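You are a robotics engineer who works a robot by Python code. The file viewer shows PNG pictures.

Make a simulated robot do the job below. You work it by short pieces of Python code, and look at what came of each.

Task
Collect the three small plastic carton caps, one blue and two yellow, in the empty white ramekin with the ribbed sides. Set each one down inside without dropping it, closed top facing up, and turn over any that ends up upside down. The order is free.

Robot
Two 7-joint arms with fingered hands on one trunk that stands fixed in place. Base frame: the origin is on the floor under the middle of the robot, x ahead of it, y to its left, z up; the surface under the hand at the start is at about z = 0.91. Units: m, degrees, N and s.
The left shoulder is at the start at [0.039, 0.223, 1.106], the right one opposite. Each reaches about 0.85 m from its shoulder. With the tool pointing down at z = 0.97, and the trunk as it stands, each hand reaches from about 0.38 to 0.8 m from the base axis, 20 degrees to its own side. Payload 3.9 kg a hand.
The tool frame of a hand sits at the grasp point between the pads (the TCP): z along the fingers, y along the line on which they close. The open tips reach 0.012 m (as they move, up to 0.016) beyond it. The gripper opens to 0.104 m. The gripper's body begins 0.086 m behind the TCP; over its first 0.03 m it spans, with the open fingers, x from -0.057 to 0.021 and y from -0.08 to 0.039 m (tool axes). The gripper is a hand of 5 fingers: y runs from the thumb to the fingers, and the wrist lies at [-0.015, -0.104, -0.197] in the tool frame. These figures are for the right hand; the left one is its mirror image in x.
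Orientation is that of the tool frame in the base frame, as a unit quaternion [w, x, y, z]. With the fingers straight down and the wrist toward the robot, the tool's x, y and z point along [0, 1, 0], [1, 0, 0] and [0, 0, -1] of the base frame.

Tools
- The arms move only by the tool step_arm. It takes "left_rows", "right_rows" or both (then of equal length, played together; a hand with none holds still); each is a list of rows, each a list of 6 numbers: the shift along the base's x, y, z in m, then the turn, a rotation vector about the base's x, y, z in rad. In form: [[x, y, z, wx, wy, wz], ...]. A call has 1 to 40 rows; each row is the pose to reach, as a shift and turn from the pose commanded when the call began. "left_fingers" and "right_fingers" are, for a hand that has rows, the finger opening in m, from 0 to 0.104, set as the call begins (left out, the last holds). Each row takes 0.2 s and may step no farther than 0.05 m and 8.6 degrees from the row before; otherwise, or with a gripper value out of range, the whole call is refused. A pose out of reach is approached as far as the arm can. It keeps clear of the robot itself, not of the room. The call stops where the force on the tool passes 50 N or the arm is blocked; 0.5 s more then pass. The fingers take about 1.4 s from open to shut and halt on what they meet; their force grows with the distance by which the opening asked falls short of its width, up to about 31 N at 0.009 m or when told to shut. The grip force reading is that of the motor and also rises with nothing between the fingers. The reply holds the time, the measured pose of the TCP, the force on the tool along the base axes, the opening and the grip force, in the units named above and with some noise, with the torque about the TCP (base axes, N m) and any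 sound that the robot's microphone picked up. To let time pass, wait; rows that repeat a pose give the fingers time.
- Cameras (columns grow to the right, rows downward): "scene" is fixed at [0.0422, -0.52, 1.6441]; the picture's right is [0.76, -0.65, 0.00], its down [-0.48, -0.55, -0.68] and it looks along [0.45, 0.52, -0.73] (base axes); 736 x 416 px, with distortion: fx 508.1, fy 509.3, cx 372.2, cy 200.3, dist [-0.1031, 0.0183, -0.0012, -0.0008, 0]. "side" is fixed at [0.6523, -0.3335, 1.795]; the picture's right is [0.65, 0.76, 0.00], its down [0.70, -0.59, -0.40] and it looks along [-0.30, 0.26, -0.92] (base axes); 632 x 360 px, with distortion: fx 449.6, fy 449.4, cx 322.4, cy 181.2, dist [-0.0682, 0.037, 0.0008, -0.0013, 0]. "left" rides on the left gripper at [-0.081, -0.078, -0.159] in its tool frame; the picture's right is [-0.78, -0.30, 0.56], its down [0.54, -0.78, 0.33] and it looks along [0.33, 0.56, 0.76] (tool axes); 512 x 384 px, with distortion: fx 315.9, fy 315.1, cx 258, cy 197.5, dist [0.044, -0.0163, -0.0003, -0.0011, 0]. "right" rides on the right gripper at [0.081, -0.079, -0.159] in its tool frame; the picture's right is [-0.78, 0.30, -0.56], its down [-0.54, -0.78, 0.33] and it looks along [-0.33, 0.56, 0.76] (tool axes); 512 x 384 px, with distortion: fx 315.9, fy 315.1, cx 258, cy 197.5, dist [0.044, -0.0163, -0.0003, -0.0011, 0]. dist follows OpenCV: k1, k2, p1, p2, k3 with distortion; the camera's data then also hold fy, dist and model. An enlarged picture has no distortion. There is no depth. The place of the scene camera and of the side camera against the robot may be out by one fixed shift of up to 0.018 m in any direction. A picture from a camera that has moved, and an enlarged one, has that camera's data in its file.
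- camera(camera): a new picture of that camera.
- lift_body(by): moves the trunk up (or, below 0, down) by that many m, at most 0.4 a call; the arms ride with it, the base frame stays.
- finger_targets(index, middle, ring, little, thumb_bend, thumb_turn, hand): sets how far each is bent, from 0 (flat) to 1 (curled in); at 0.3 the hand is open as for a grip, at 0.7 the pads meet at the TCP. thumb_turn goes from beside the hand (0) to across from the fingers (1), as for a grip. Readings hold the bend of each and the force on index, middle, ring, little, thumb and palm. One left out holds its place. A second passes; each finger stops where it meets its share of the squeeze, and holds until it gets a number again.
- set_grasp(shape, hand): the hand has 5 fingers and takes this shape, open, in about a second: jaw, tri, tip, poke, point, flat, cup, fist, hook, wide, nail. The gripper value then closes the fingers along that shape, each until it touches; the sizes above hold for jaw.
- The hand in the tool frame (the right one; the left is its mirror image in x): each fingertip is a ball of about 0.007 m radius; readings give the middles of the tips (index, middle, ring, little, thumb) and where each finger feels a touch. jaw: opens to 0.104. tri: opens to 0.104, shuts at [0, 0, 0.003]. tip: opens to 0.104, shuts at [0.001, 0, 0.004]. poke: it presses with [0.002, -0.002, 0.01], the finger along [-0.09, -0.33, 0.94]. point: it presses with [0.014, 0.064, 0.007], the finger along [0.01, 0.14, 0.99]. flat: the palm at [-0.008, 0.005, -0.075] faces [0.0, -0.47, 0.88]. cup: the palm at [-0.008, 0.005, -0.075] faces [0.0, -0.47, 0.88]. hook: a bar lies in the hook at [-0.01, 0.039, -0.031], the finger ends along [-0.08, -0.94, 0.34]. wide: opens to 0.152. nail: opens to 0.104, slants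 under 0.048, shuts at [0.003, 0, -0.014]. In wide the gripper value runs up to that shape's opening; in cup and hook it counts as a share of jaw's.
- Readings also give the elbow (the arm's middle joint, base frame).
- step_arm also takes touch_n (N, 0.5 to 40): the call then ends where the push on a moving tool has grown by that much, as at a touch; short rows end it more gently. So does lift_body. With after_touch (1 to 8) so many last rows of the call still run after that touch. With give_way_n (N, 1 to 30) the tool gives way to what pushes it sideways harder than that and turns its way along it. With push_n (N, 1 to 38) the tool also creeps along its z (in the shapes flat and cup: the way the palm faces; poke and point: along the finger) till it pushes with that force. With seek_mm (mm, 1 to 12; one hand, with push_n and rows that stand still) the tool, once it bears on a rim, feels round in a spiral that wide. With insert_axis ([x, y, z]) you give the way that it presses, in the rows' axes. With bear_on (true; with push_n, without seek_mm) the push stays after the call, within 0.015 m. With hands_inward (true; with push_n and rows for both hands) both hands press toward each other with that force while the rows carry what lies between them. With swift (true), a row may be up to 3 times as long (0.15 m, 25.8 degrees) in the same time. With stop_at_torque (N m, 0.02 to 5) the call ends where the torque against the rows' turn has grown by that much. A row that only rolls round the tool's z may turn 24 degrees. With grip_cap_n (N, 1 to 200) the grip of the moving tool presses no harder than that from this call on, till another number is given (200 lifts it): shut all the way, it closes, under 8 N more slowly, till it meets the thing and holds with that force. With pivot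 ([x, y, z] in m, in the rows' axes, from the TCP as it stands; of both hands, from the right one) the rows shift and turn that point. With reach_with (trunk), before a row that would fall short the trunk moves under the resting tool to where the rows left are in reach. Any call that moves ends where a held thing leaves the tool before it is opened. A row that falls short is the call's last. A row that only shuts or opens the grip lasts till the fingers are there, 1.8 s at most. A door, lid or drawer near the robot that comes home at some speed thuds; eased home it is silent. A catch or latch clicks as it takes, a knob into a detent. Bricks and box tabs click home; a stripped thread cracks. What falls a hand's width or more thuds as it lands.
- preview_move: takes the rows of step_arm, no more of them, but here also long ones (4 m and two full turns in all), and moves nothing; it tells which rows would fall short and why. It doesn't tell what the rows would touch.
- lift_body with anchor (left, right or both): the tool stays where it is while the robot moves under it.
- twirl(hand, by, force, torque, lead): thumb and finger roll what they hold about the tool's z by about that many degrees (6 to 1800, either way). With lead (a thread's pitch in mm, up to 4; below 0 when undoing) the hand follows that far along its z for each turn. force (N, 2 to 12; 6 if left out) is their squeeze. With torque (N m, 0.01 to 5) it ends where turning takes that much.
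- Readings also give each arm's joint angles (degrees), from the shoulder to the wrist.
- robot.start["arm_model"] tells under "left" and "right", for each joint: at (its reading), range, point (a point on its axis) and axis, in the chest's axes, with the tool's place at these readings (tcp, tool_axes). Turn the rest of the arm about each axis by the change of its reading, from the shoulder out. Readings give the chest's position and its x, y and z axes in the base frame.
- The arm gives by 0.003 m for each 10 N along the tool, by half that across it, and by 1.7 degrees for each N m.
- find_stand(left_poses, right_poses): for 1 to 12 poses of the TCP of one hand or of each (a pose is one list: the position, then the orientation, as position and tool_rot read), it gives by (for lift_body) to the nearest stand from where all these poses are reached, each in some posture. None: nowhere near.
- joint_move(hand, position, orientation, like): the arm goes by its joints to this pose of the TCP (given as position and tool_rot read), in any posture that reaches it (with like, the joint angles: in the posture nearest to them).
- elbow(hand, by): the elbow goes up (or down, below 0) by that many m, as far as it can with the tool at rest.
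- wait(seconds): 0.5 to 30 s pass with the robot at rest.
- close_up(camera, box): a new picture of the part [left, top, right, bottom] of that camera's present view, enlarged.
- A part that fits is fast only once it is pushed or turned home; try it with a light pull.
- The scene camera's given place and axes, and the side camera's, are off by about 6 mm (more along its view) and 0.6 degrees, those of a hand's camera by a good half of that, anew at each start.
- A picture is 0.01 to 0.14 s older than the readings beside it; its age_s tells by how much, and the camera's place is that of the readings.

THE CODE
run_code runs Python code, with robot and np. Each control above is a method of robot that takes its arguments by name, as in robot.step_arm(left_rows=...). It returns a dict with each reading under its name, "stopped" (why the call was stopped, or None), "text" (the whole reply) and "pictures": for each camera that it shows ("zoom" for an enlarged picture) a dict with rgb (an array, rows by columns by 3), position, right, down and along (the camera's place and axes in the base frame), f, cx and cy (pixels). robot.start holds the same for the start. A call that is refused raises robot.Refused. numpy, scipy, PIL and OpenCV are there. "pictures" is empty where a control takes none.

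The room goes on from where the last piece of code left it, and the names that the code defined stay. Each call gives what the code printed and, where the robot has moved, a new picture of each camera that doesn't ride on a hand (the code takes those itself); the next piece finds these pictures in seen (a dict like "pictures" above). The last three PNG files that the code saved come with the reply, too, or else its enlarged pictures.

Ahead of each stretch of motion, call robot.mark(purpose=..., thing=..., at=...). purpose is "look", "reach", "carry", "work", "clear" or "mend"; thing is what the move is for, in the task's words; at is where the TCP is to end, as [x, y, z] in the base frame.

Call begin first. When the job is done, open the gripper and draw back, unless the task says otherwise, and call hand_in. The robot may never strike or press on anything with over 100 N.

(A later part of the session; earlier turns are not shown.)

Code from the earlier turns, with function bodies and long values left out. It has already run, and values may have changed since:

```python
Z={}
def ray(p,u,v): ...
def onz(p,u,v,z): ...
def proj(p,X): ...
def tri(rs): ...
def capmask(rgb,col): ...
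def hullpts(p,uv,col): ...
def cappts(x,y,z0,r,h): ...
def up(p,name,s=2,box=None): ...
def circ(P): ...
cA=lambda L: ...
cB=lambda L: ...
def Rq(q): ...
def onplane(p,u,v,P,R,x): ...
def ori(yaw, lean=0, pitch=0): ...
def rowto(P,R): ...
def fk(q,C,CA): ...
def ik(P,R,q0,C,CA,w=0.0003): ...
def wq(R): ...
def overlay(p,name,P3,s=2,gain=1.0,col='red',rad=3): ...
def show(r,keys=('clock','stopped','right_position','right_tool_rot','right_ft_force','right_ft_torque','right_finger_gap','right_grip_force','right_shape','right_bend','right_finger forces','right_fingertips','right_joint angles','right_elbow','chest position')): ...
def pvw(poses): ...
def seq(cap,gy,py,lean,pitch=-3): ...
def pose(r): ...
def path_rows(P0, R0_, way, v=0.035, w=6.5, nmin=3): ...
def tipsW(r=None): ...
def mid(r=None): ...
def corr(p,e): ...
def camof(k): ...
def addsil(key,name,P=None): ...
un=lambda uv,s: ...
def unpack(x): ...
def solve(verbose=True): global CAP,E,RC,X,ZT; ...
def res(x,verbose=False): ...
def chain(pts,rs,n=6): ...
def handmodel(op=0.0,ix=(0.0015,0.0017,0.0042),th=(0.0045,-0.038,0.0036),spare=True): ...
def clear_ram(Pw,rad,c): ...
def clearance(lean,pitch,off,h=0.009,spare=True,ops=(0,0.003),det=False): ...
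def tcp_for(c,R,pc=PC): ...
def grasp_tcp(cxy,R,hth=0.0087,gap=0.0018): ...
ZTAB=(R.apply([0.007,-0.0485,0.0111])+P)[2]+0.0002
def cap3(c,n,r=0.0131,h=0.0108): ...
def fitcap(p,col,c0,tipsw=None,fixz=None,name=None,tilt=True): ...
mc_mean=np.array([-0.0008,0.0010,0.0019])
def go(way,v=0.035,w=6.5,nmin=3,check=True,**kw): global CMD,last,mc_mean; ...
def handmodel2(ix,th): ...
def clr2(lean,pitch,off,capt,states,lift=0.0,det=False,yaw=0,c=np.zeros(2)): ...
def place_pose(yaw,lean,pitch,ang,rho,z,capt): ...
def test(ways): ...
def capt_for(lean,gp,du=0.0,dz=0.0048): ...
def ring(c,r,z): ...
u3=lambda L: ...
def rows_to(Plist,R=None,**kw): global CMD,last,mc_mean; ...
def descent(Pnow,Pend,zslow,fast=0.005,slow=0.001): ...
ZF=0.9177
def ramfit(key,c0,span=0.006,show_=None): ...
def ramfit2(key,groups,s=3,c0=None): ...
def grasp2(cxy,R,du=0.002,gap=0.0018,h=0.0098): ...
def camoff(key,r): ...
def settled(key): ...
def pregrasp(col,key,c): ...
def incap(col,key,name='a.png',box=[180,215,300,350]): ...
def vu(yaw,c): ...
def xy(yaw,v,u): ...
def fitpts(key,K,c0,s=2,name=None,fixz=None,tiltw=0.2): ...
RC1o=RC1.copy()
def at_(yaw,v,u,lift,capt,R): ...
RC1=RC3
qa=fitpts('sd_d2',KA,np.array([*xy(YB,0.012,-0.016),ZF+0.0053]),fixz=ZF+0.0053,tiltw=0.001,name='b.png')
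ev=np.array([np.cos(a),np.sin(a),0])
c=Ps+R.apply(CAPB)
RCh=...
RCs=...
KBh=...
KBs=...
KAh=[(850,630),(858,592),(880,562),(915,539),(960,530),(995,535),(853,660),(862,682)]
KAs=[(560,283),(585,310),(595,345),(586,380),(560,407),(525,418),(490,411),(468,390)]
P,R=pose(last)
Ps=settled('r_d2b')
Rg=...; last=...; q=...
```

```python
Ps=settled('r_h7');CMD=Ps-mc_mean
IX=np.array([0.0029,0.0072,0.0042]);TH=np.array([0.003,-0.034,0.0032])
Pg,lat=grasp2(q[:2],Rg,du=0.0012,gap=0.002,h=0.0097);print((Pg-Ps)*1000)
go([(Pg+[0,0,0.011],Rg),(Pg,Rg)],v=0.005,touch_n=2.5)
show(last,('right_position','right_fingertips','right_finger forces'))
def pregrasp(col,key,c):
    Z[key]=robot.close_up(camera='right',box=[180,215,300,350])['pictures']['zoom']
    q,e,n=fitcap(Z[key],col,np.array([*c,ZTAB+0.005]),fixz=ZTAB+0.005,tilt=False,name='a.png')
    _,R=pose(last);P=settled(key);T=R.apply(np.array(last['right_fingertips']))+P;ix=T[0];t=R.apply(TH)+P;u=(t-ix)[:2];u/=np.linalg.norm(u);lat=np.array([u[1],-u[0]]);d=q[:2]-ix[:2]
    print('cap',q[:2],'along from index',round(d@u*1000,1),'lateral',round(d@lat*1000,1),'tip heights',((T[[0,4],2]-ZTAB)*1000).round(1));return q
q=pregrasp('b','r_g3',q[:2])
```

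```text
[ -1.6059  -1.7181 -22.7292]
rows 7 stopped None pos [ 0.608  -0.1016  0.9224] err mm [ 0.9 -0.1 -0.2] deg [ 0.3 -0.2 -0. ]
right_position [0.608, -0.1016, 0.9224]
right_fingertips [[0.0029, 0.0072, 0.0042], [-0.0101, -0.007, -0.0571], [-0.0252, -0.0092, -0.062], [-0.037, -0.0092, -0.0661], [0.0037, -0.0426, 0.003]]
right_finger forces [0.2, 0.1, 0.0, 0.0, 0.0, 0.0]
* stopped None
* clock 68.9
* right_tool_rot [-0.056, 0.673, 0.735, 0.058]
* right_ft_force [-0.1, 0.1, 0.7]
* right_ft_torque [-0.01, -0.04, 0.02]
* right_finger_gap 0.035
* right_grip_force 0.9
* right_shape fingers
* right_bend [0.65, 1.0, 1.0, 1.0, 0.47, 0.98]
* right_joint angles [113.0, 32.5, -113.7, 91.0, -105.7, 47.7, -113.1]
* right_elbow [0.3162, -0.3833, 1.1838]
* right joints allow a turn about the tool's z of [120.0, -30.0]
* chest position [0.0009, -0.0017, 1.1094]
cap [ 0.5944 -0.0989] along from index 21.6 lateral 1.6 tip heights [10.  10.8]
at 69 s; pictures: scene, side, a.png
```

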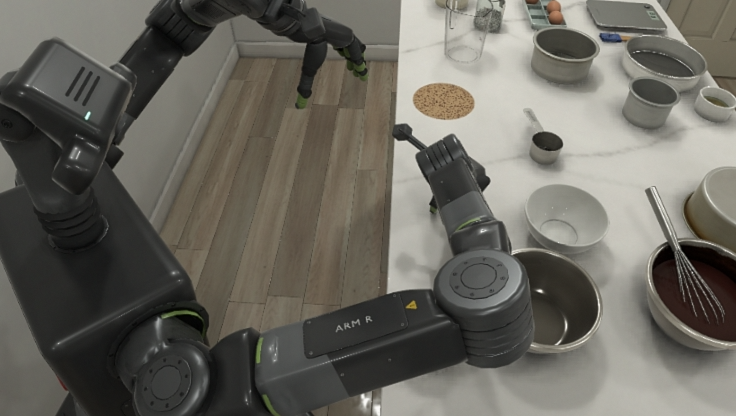

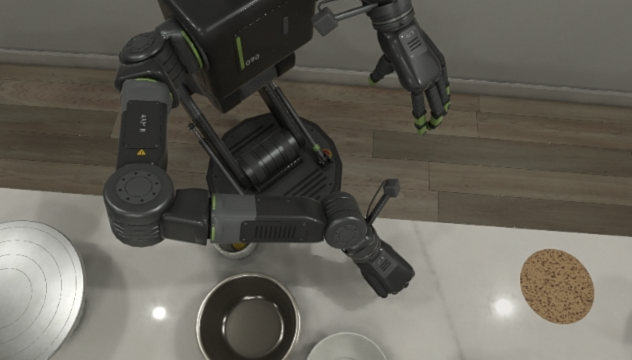

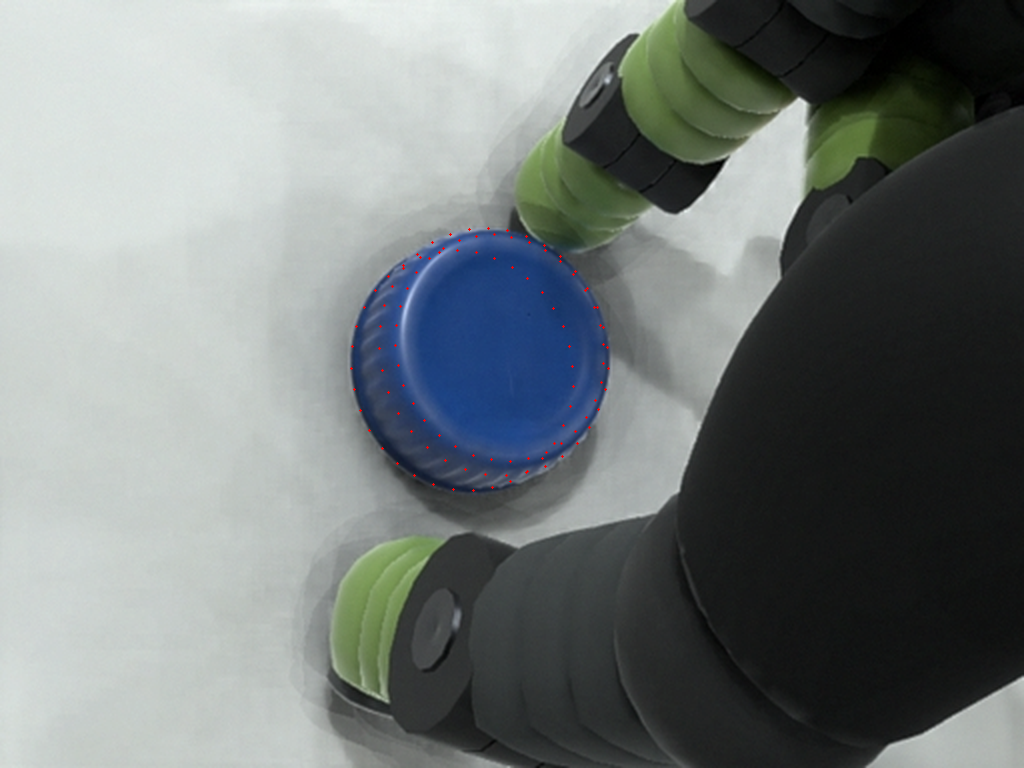

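```python
last=robot.finger_targets(thumb_bend=0.548,hand='right')
show(last,('right_position','right_fingertips','right_finger forces'))
q,ct=incap('b','r_g3c');print(ct)
P,R=pose(last);t_=np.array(last['right_fingertips']);m_=(t_[0]+t_[4])/2
RC1=RCs.copy()
for yaw in [4,8,12,16]:
    Rp=ori(yaw,-9,-2);hov=(tcp_for([*xy(yaw,0.005,0.017),0.973],Rp,ct),Rp);dn=(tcp_for([*xy(yaw,0.009,0.013),0.921],Rp,ct),Rp)
    way=[(P+[0,0,0.018],R),(np.array([0.57,-0.125,0.99]),ori(6,-9,-1)),(np.array([0.46,-0.215,1.003]),ori(yaw,-9,-2)),(hov[0]+[0.012,0.008,0.012],Rp),hov]
    print(yaw,test([way,[dn],[hov]]))
```

```text
right_position [0.6082, -0.1015, 0.9229]
right_fingertips [[0.0021, 0.0095, 0.0059], [-0.0101, -0.007, -0.0571], [-0.0252, -0.0092, -0.062], [-0.037, -0.0092, -0.0661], [0.003, -0.0284, 0.0029]]
right_finger forces [2.0, 0.1, 0.1, 0.0, 2.8, 0.0]
* stopped None
* clock 70.2
* right_tool_rot [-0.056, 0.673, 0.735, 0.058]
* right_ft_force [0.6, 0.5, 2.1]
* right_mean force [-0.16, -0.07, 0.7]
* right_ft_torque [-0.04, 0.02, 0.01]
* right_finger_gap 0.0234
* right_grip_force 2.2
* right_shape fingers
* right_bend [0.62, 1.0, 1.0, 1.0, 0.55, 0.99]
* right_touch [[0.0018, 0.0051, 0.0053], None, None, None, [0.0017, -0.0252, 0.006]]
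* right_joint angles [113.0, 32.5, -113.6, 91.0, -105.6, 47.7, -113.2]
* right_elbow [0.3162, -0.3833, 1.1838]
* chest position [0.0009, -0.0017, 1.1094]
cap [ 0.5988 -0.0975  0.9134] from tips mid: along -0.9 lateral 2.2 z -5.2 tilt [ 0.3 -8. ] 0.45 113 settled diff [-0.5 -0.6 -0.3]
[ 0.0039 -0.0086  0.0099]
4 (18, 'every row is in reach')
8 (18, 'every row is in reach')
12 (18, 'every row is in reach')
16 (18, 'every row is in reach')
at 70 s; pictures: scene, side, a.png
```

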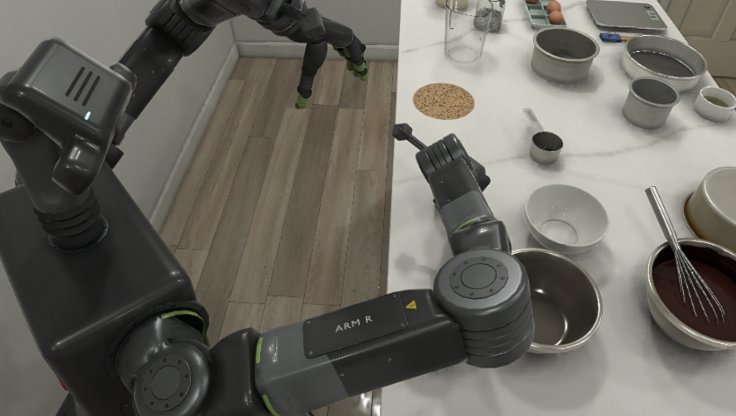

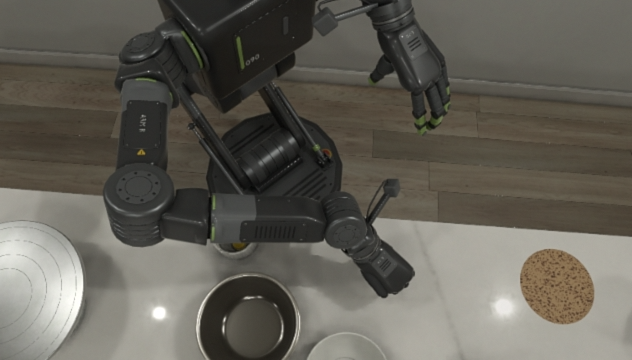

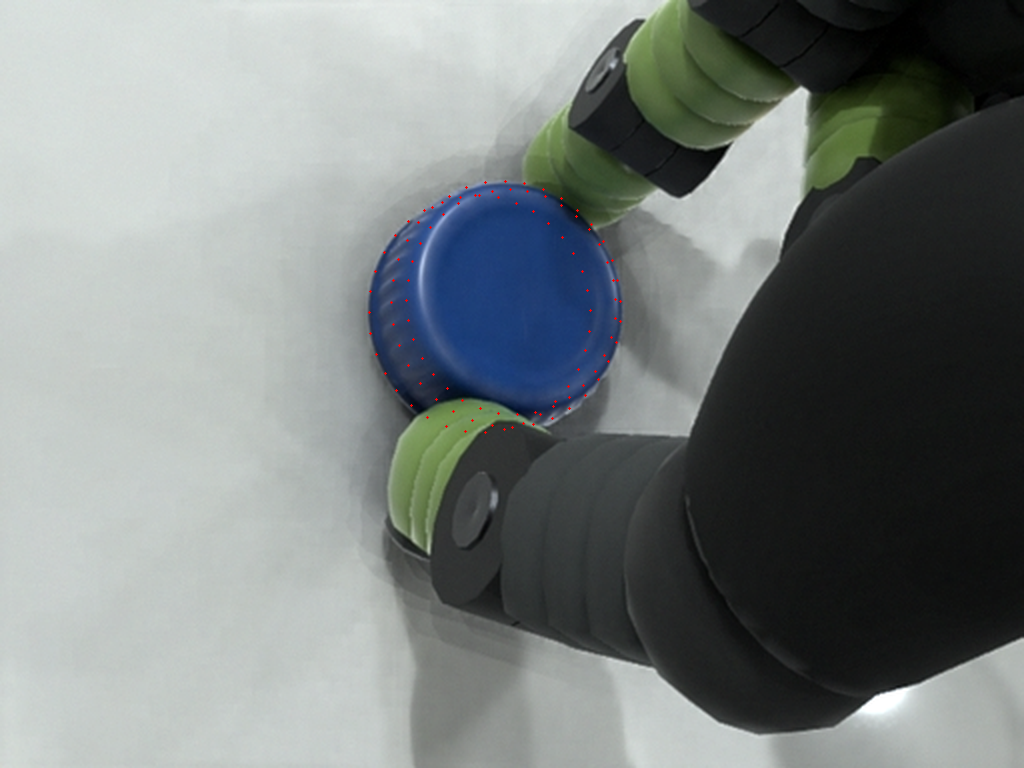

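```python
YC=11;Rp=ori(YC,-9,-2.3);CAPC=np.array([0.0035,-0.009,0.0095])
hov=(tcp_for([*xy(YC,0.005,0.017),0.973],Rp,CAPC),Rp)
robot.mark(purpose='carry',thing='blue carton cap',at=[float(v) for v in tcp_for([*xy(YC,0.009,0.014),0.9235],Rp,CAPC)])
Ps=settled('r_g3c');CMD=Ps-mc_mean
way=[(Ps+[0,0,0.018],R),(np.array([0.57,-0.125,0.99]),ori(6,-9,-1)),(np.array([0.46,-0.21,1.003]),ori(YC,-9,-2)),(hov[0]+[0.012,0.009,0.012],Rp),hov]
go(way,v=0.033,w=6.5)
show(last,('right_position','right_fingertips','right_finger forces'));H8=last
q,ct=incap('b','r_h8c',name='b.png');print(ct)
Z['r_h8']=robot.close_up(camera='right',box=[110,165,330,384])['pictures']['zoom']
overlay(corr(Z['r_h8'],E['right']),'a.png',np.vstack([ring(RC1,X[36],X[35])]),3,1.3,rad=2)
Z['sd_h8']=robot.close_up(camera='side',box=[200,200,275,268])['pictures']['zoom'];overlay(corr(Z['sd_h8'],E['side']),'c.png',ring(RC1,X[36],X[35]),2,1.4,rad=1)
```

```text
rows 13 stopped None pos [ 0.3652 -0.2811  0.9822] err mm [ 0.8 -0.3  0. ] deg [-0.1  0.1 -0.3]
right_position [0.3652, -0.2811, 0.9822]
right_fingertips [[0.0008, 0.0095, 0.005], [-0.0101, -0.007, -0.0571], [-0.0252, -0.0092, -0.062], [-0.037, -0.0092, -0.0661], [0.0038, -0.0298, 0.0031]]
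right_finger forces [1.1, 0.1, 0.0, 0.0, 1.1, 0.1]
* stopped None
* clock 73.5
* right_tool_rot [-0.048, 0.635, 0.769, 0.064]
* right_ft_force [0.2, -0.7, 0.2]
* right_ft_torque [-0.04, 0.0, 0.01]
* right_finger_gap 0.0241
* right_grip_force 1.3
* right_shape fingers
* right_bend [0.63, 1.0, 1.0, 1.0, 0.55, 0.98]
* right_touch [[0.0015, 0.0027, 0.0052], None, None, None, [0.004, -0.023, 0.0049]]
* right_joint angles [132.6, 91.6, -110.4, 138.0, -96.4, 65.6, -138.0]
* right_elbow [0.0519, -0.5489, 1.1084]
* right joints allow a turn about the tool's z of [320.0, -20.0]
* chest position [-0.0008, -0.0018, 1.1098]
cap [ 0.3547 -0.2778  0.9724] from tips mid: along -0.8 lateral 3.1 z -5.0 tilt [ -0.2 -11.7] 0.47 97 settled diff [-0.6 -0.9 -0.8]
[ 0.0045 -0.0093  0.0095]
at 74 s; pictures: scene, side, b.png, a.png, c.png
```

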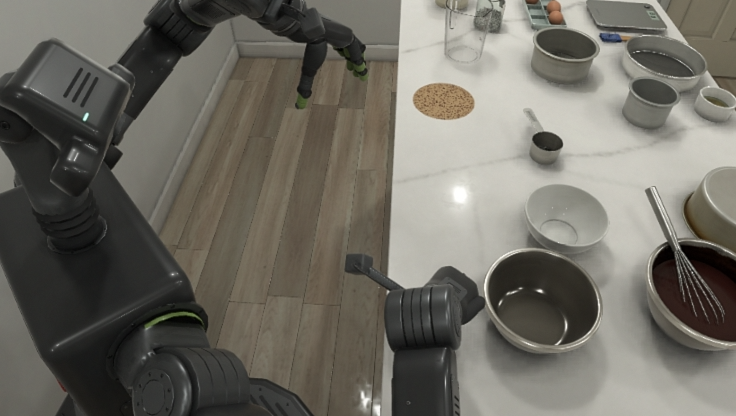

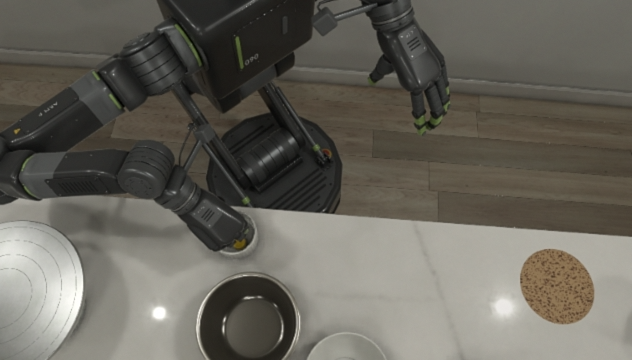

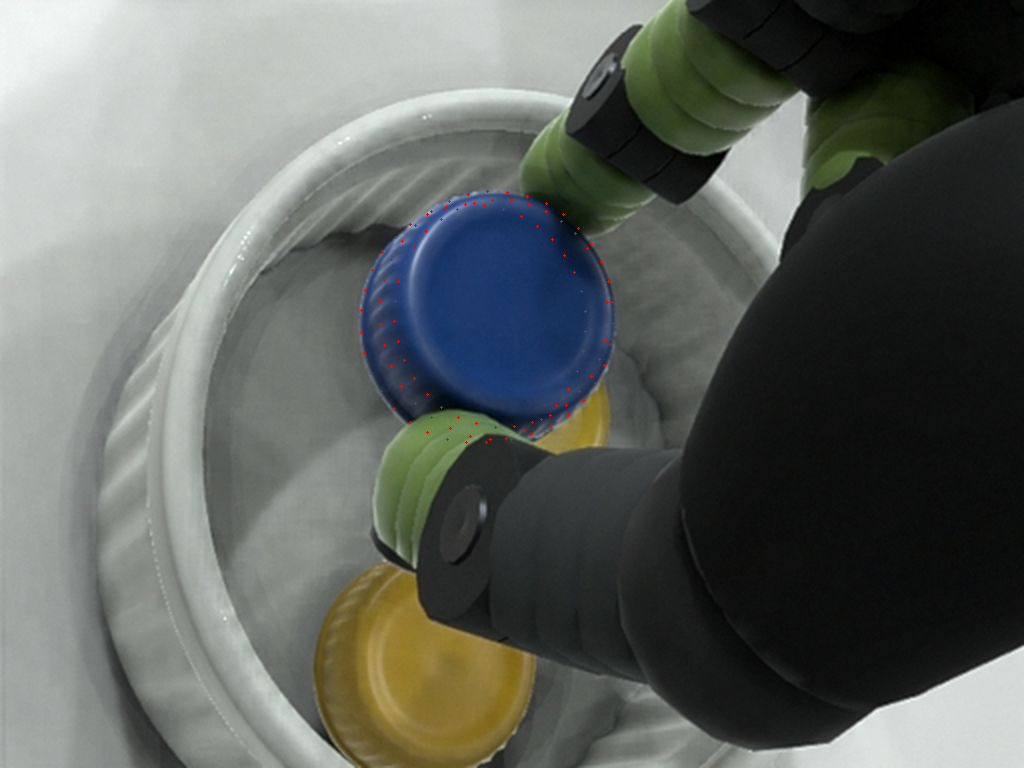

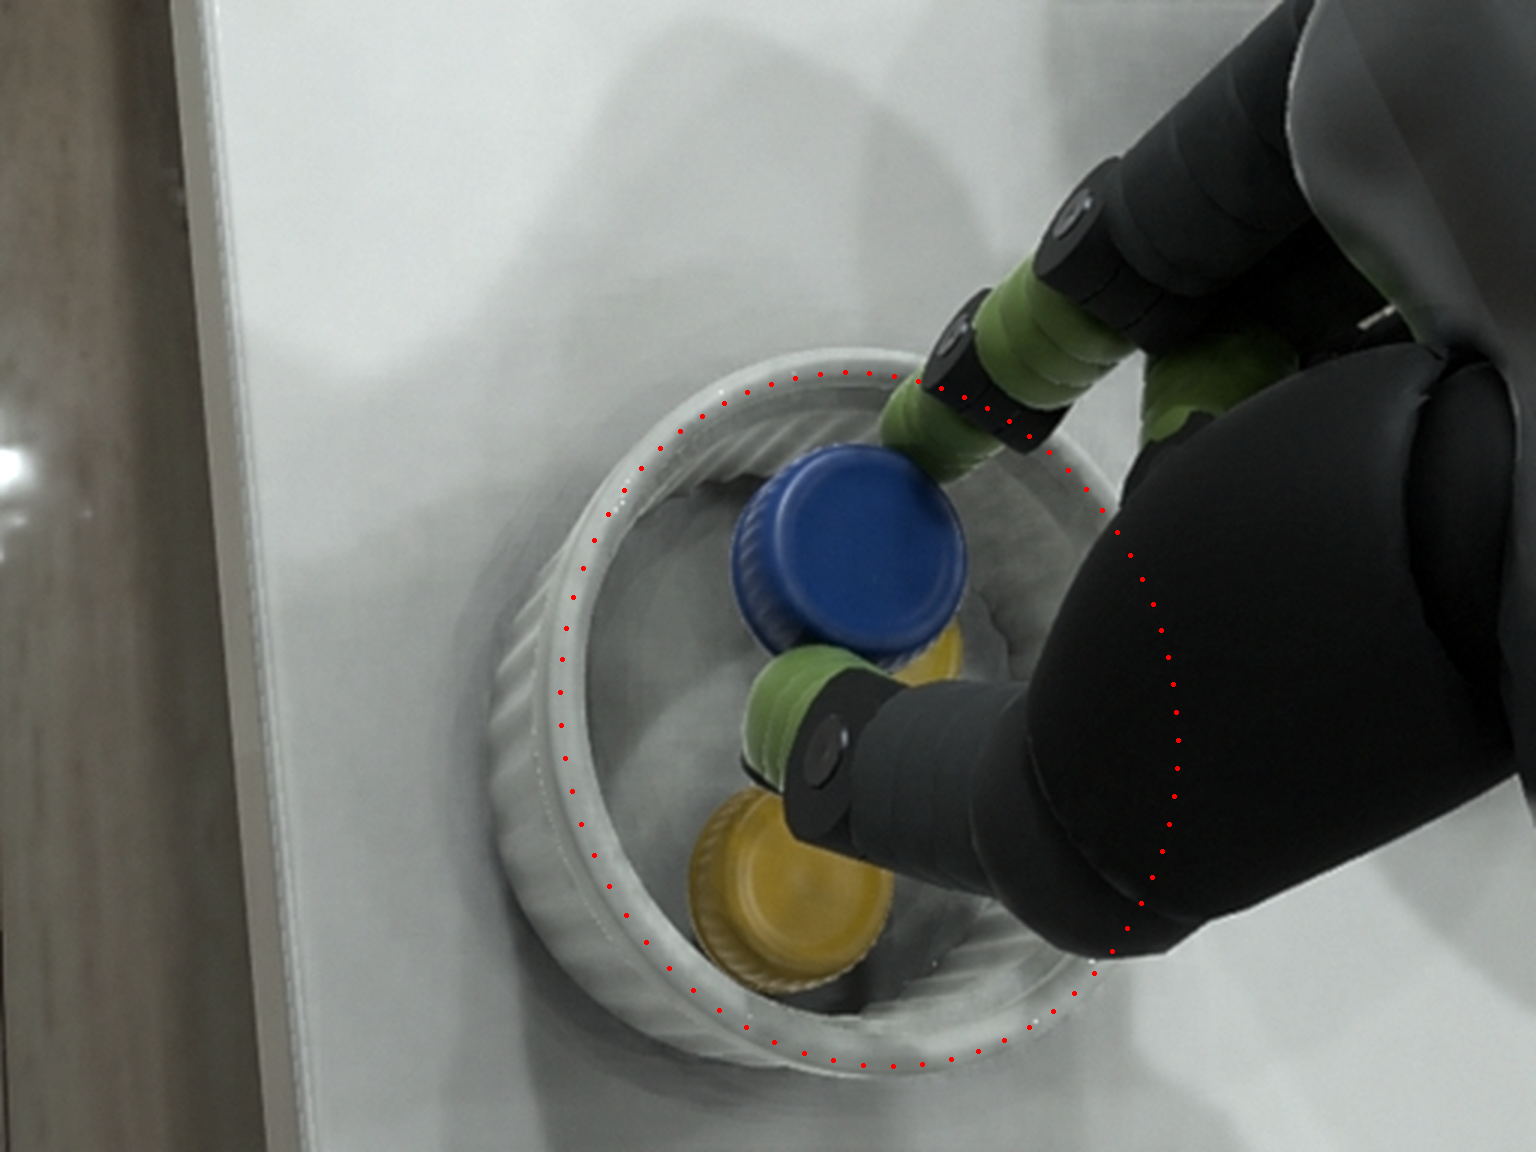

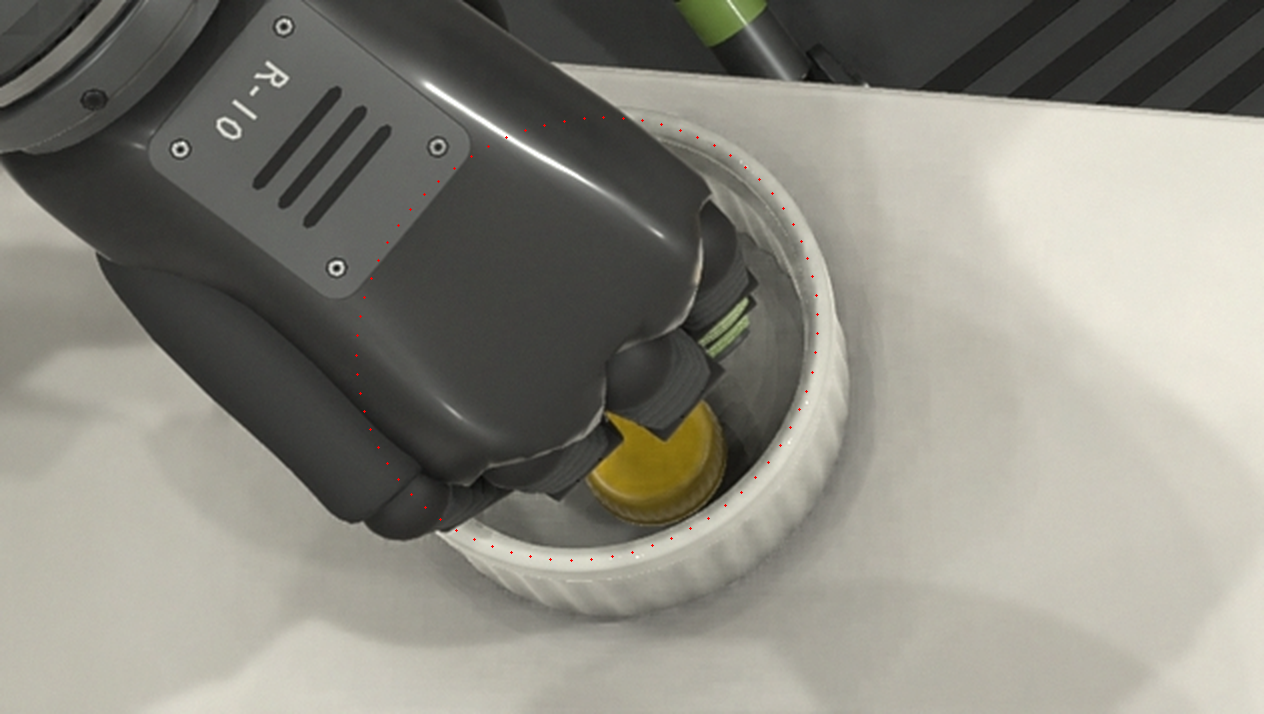

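```python
RCh=ramfit2('r_h8',{'in':[(585,690),(592,600),(625,515),(680,445),(760,400),(845,385),(595,785),(630,875),(690,948),(770,1000),(850,1017),(940,1015),(1020,990),(1075,950)],
 'out':[(850,347),(760,360),(680,402),(615,470),(575,540),(920,354),(1075,443),(1115,490),(880,1077),(980,1062),(1060,1025),(1125,965)],
 'fl':[(640,515),(690,490),(760,475),(985,595),(1008,650),(935,965),(975,925),(880,1003)],'bot':[(490,760),(497,670),(525,600),(503,860),(550,950),(630,1022),(730,1062)]},c0=RC1)
RCs=ramfit2('sd_h8',{'in':[(660,135),(720,163),(772,215),(800,285),(803,345),(785,415),(740,476),(670,526),(580,547),(510,535),(470,515)],'out':[(640,107),(710,130),(775,172),(818,240),(834,310)]},s=2,c0=RC1)
z=ZF+0.0053
b_=fitpts('sd_h8',[(708,405),(724,440),(722,475),(703,505),(675,522),(645,525),(610,511),(587,482)],np.array([*(RCs+[0.014,-0.003]),z]),fixz=z,tiltw=0.001)
bh=fitpts('r_h8',[(953,618),(961,640),(962,660),(955,680)],np.array([*(RCh+[0.014,-0.003]),z]),s=3,fixz=z,tiltw=0.001)
a_=fitpts('r_h8',[(688,885),(695,842),(715,810),(748,789),(697,930),(725,968),(765,990),(810,988),(850,968),(882,930),(893,890)],np.array([*(RCh+[-0.017,-0.009]),z]),s=3,fixz=z,tiltw=0.001)
RC1=RCh
Bv=vu(YC,b_[:2]-RCs+RCh)*1000;Av=vu(YC,a_[:2])*1000;print('B',Bv,'(hand)',vu(YC,bh[:2])*1000,'A',Av)
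Ps=settled('r_h8');P,R=pose(last);CAPC=np.array([0.0043,-0.0097,0.0092]);c=Ps+R.apply(CAPC);print('held',vu(YC,c[:2])*1000,(c[2]-z)*1000)
t_=np.array(last['right_fingertips']);print('tips rel cap',[vu(YC,(R.apply(t_[i])+Ps)[:2])*1000-vu(YC,c[:2])*1000 for i in (0,4)])
STC=[(tuple(t_[0]),tuple(t_[4])),((0.002,0.0055,0.0045),(0.003,-0.038,0.0034))]
for lift in [0.011,0.008,0.005,0.002,0.0007]:
  for u in [0.012,0.015,0.018,0.021]:
    print(lift,u,[(round(v*1000),float(round(clr2(-9,-2.3,[v,u],CAPC,STC[:1],lift)*1000,1)),float(round(np.linalg.norm(Bv-[v*1000,u*1000])-26.2,1))) for v in [0.0,0.002,0.004,0.006,0.008]])
```

```text
rms 0.4 shift from start [-0.3  0.7]
rms 0.33 shift from start [-1.2  0.3]
B [15.0512 -6.2269] (hand) [13.4954 -5.2976] A [-20.2132  -5.2781]
held [ 3.0921 16.109 ] 49.6234696589164
tips rel cap [array([19.0324, -4.1965]), array([-20.315 ,  -1.3464])]
0.011 0.012 [(0, 2.2, -2.6), (2, 3.9, -3.8), (4, 5.7, -4.9), (6, 5.8, -5.8), (8, 3.8, -6.7)]
0.011 0.015 [(0, 1.3, -0.2), (2, 3.0, -1.3), (4, 4.7, -2.3), (6, 4.8, -3.1), (8, 2.9, -3.8)]
0.011 0.018 [(0, 0.2, 2.3), (2, 1.8, 1.3), (4, 3.4, 0.4), (6, 3.5, -0.3), (8, 1.7, -1.0)]
0.011 0.021 [(0, -1.0, 4.9), (2, 0.5, 4.0), (4, 2.0, 3.2), (6, 2.0, 2.5), (8, 0.3, 1.9)]
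0.008 0.012 [(0, 0.9, -2.6), (2, 2.5, -3.8), (4, 4.2, -4.9), (6, 5.3, -5.8), (8, 3.5, -6.7)]
0.008 0.015 [(0, 0.2, -0.2), (2, 1.8, -1.3), (4, 3.4, -2.3), (6, 4.4, -3.1), (8, 2.7, -3.8)]
0.008 0.018 [(0, -0.9, 2.3), (2, 0.8, 1.3), (4, 2.3, 0.4), (6, 3.3, -0.3), (8, 1.6, -1.0)]
0.008 0.021 [(0, -2.2, 4.9), (2, -0.6, 4.0), (4, 1.0, 3.2), (6, 1.9, 2.5), (8, 0.2, 1.9)]
0.005 0.012 [(0, -0.6, -2.6), (2, 1.2, -3.8), (4, 3.1, -4.9), (6, 4.6, -5.8), (8, 2.7, -6.7)]
0.005 0.015 [(0, -1.3, -0.2), (2, 0.4, -1.3), (4, 2.2, -2.3), (6, 3.7, -3.1), (8, 1.8, -3.8)]
0.005 0.018 [(0, -2.3, 2.3), (2, -0.7, 1.3), (4, 1.0, 0.4), (6, 2.5, -0.3), (8, 0.7, -1.0)]
0.005 0.021 [(0, -3.4, 4.9), (2, -1.9, 4.0), (4, -0.3, 3.2), (6, 1.1, 2.5), (8, -0.6, 1.9)]
0.002 0.012 [(0, -1.3, -2.6), (2, 0.6, -3.8), (4, 2.5, -4.9), (6, 2.1, -5.8), (8, 1.3, -6.7)]
0.002 0.015 [(0, -2.2, -0.2), (2, -0.3, -1.3), (4, 1.6, -2.3), (6, 2.4, -3.1), (8, 1.3, -3.8)]
0.002 0.018 [(0, -3.2, 2.3), (2, -1.4, 1.3), (4, 0.4, 0.4), (6, 2.0, -0.3), (8, 0.3, -1.0)]
0.002 0.021 [(0, -4.5, 4.9), (2, -2.8, 4.0), (4, -1.1, 3.2), (6, 0.6, 2.5), (8, -0.9, 1.9)]
0.0007 0.012 [(0, -1.5, -2.6), (2, 0.4, -3.8), (4, 1.3, -4.9), (6, 0.9, -5.8), (8, 0.1, -6.7)]
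0.0007 0.015 [(0, -2.3, -0.2), (2, -0.4, -1.3), (4, 1.4, -2.3), (6, 1.3, -3.1), (8, 0.3, -3.8)]
0.0007 0.018 [(0, -3.4, 2.3), (2, -1.6, 1.3), (4, 0.2, 0.4), (6, 1.5, -0.3), (8, -0.1, -1.0)]
0.0007 0.021 [(0, -4.7, 4.9), (2, -3.0, 4.0), (4, -1.2, 3.2), (6, 0.3, 2.5), (8, -1.4, 1.9)]
at 74 s; pictures: none, as the robot has not moved
```

```python
CMD=Ps-mc_mean;Rp=pose(last)[1]
L=[at_(YC,v,u,l,CAPC,Rp) for v,u,l in [(3.2,16.4,47),(3.2,16.9,42.5),(3.2,17.5,37.5),(3.2,18.1,32.5),(3.2,18.7,27.5),(3.1,19.3,22.5),(3,19.8,18),(3,20,14.5),(3,20,12),(3,20,9.8),(3.2,19.9,8),(3.4,19.7,6.7)]]
rows_to(L,touch_n=1.5)
show(last,('right_position','right_fingertips','right_finger forces'));D3=last
Z['r_d3']=robot.close_up(camera='right',box=[130,165,350,384])['pictures']['zoom']
Ps=settled('r_d3');P,R=pose(last);c=Ps+R.apply(CAPC);print('held',vu(YC,c[:2])*1000,'lift',(c[2]-ZF-0.0053)*1000)
overlay(corr(Z['r_d3'],E['right']),'a.png',np.vstack([ring(RC1,X[36],X[35])]),3,1.5,rad=2)
Z['sd_d3']=robot.close_up(camera='side',box=[200,200,275,268])['pictures']['zoom'];overlay(corr(Z['sd_d3'],E['side']),'b.png',ring(RCs,X[36],X[35]),2,1.6,rad=1)
```

```text
rows 12 stopped None pos [ 0.3638 -0.279   0.9383] to last row mm [-0.5 -0.6 -0.2]
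right_position [0.3638, -0.279, 0.9383]
right_fingertips [[0.0008, 0.0095, 0.005], [-0.0101, -0.007, -0.0571], [-0.0252, -0.0092, -0.062], [-0.037, -0.0092, -0.0661], [0.0038, -0.0298, 0.0031]]
right_finger forces [1.1, 0.0, 0.0, 0.1, 1.1, 0.0]
* stopped None
* clock 76.4
* right_tool_rot [-0.048, 0.635, 0.769, 0.065]
* right_ft_force [0.6, 0.7, -0.2]
* right_ft_torque [-0.01, -0.01, 0.03]
* right_finger_gap 0.0241
* right_grip_force 0.7
* right_shape fingers
* right_bend [0.63, 1.0, 1.0, 1.0, 0.55, 0.98]
* right_touch [[0.0018, 0.0031, 0.0045], None, None, None, [0.0041, -0.0237, 0.0043]]
* right_joint angles [126.4, 93.1, -114.3, 140.0, -105.1, 59.5, -136.1]
* right_elbow [0.0423, -0.5497, 1.0954]
* right joints allow a turn about the tool's z of [20.0, -20.0]
* chest position [-0.0009, -0.0019, 1.1098]
held [ 1.9464 19.5514] lift 8.376035620283634
at 76 s; pictures: scene, side, a.png, b.png
```

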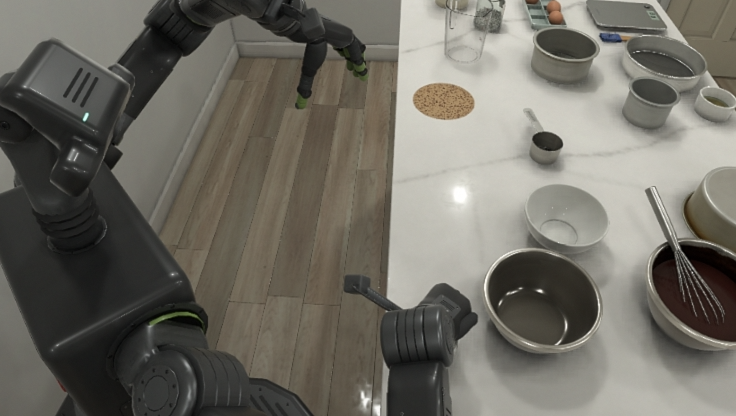

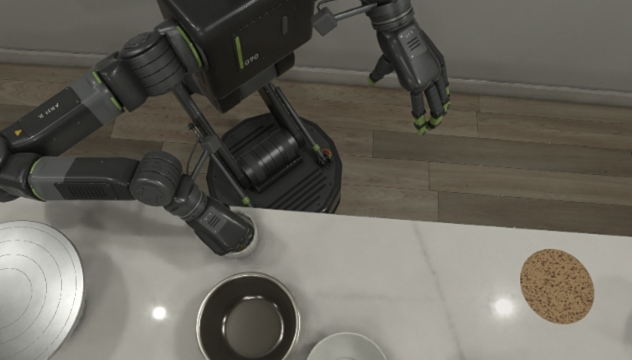

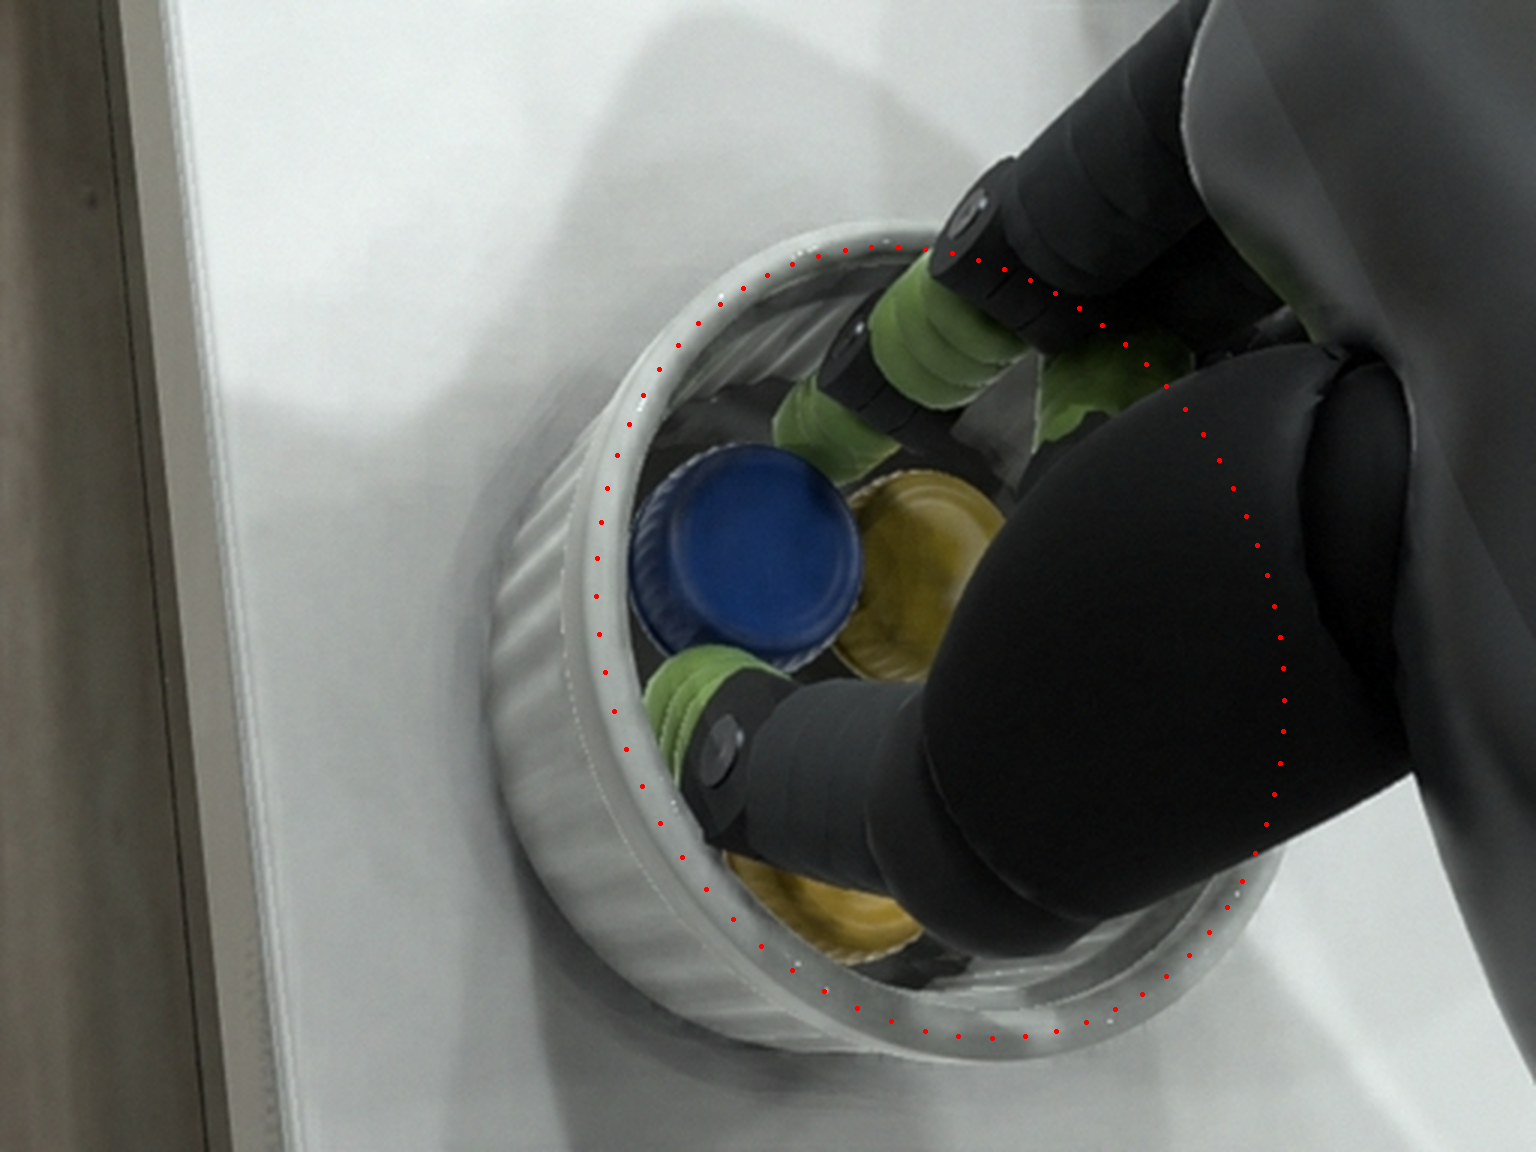

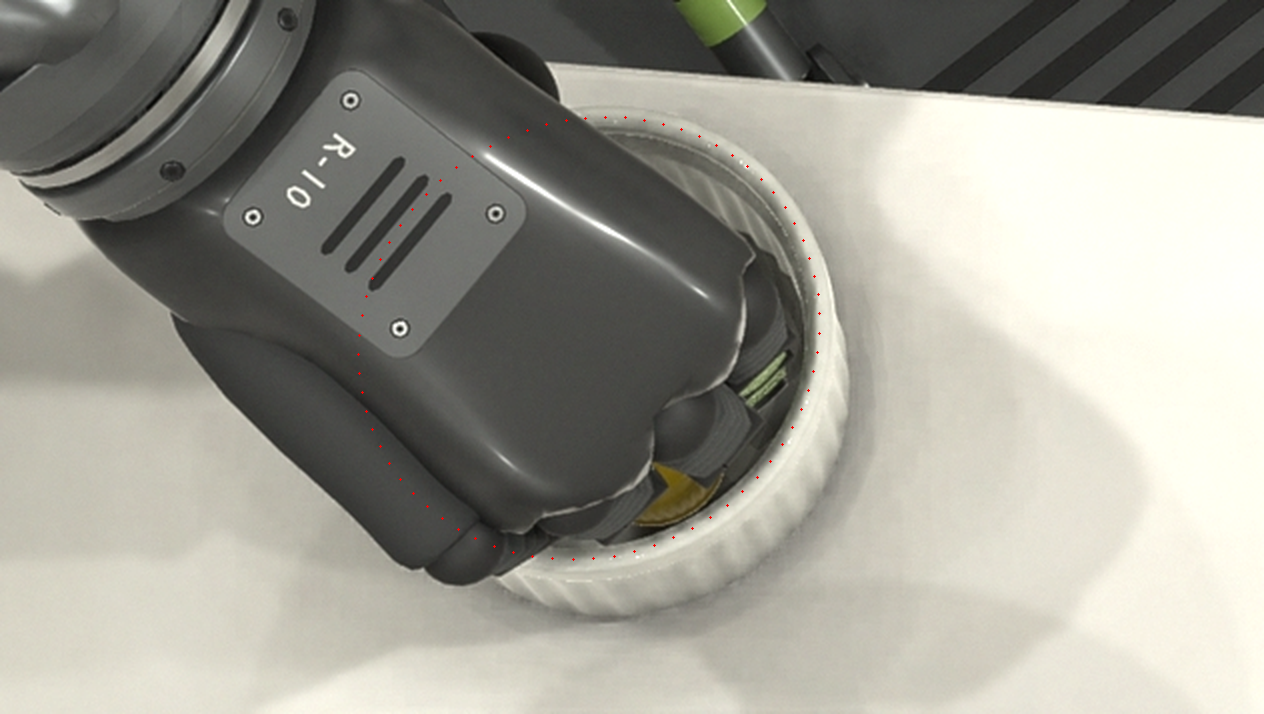

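```python
CMD=Ps-mc_mean
path=[(3,19.3,7.2),(4.2,18.6,5.9),(5.4,17.4,4.9),(6.5,16.2,4.3),(7,15.6,3.7)]+[(7,15.5,l) for l in np.arange(3.1,-2.6,-0.6)]
L=[at_(YC,v,u,l,CAPC,Rp) for v,u,l in path];L.append(L[-1]+[0,0,0.0005])
rows_to(L,touch_n=1.3,after_touch=1)
show(last,('right_position','right_fingertips','right_finger forces'));D3=last
Z['r_d3']=robot.close_up(camera='right',box=[130,165,350,384])['pictures']['zoom']
Ps=settled('r_d3');P,R=pose(last);c=Ps+R.apply(CAPC);print('held',vu(YC,c[:2])*1000,'lift',(c[2]-ZF-0.0053)*1000)
overlay(corr(Z['r_d3'],E['right']),'a.png',np.vstack([ring(RC1,X[36],X[35])]),3,1.6,rad=2)
Z['sd_d3']=robot.close_up(camera='side',box=[200,200,275,268])['pictures']['zoom'];overlay(corr(Z['sd_d3'],E['side']),'b.png',ring(RCs,X[36],X[35]),2,1.6,rad=1)
```

```text
rows 16 stopped None pos [ 0.3697 -0.2823  0.9342] to last row mm [ 1.1 -0.5  4.2]
right_position [0.3697, -0.2823, 0.9342]
right_fingertips [[0.0009, 0.0082, 0.0052], [-0.0101, -0.007, -0.0571], [-0.0252, -0.0092, -0.062], [-0.037, -0.0092, -0.0661], [0.0038, -0.0298, 0.0031]]
right_finger forces [1.9, 0.8, 0.0, 0.1, 1.3, 0.0]
* stopped None
* clock 78.5
* right_tool_rot [-0.047, 0.635, 0.769, 0.065]
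* right_ft_force [0.1, -0.8, 0.2]
* right_ft_torque [0.02, -0.01, -0.03]
* right_finger_gap 0.0238
* right_grip_force 2.0
* right_shape fingers
* right_bend [0.64, 1.0, 1.0, 1.0, 0.55, 0.98]
* right_touch [[0.0017, 0.0025, 0.0052], [-0.0085, 0.0213, -0.0269], None, None, [0.0035, -0.023, 0.0035]]
* right_joint angles [125.4, 92.6, -114.7, 138.8, -105.8, 58.2, -136.6]
* right_elbow [0.0469, -0.5502, 1.1021]
* right joints allow a turn about the tool's z of [330.0, -20.0]
* a touch in row 7; it went on from row 16 
* chest position [-0.001, -0.0019, 1.1098]
held [ 8.3592 15.5212] lift 3.448940880302092
at 79 s; pictures: scene, side, a.png, b.png
```

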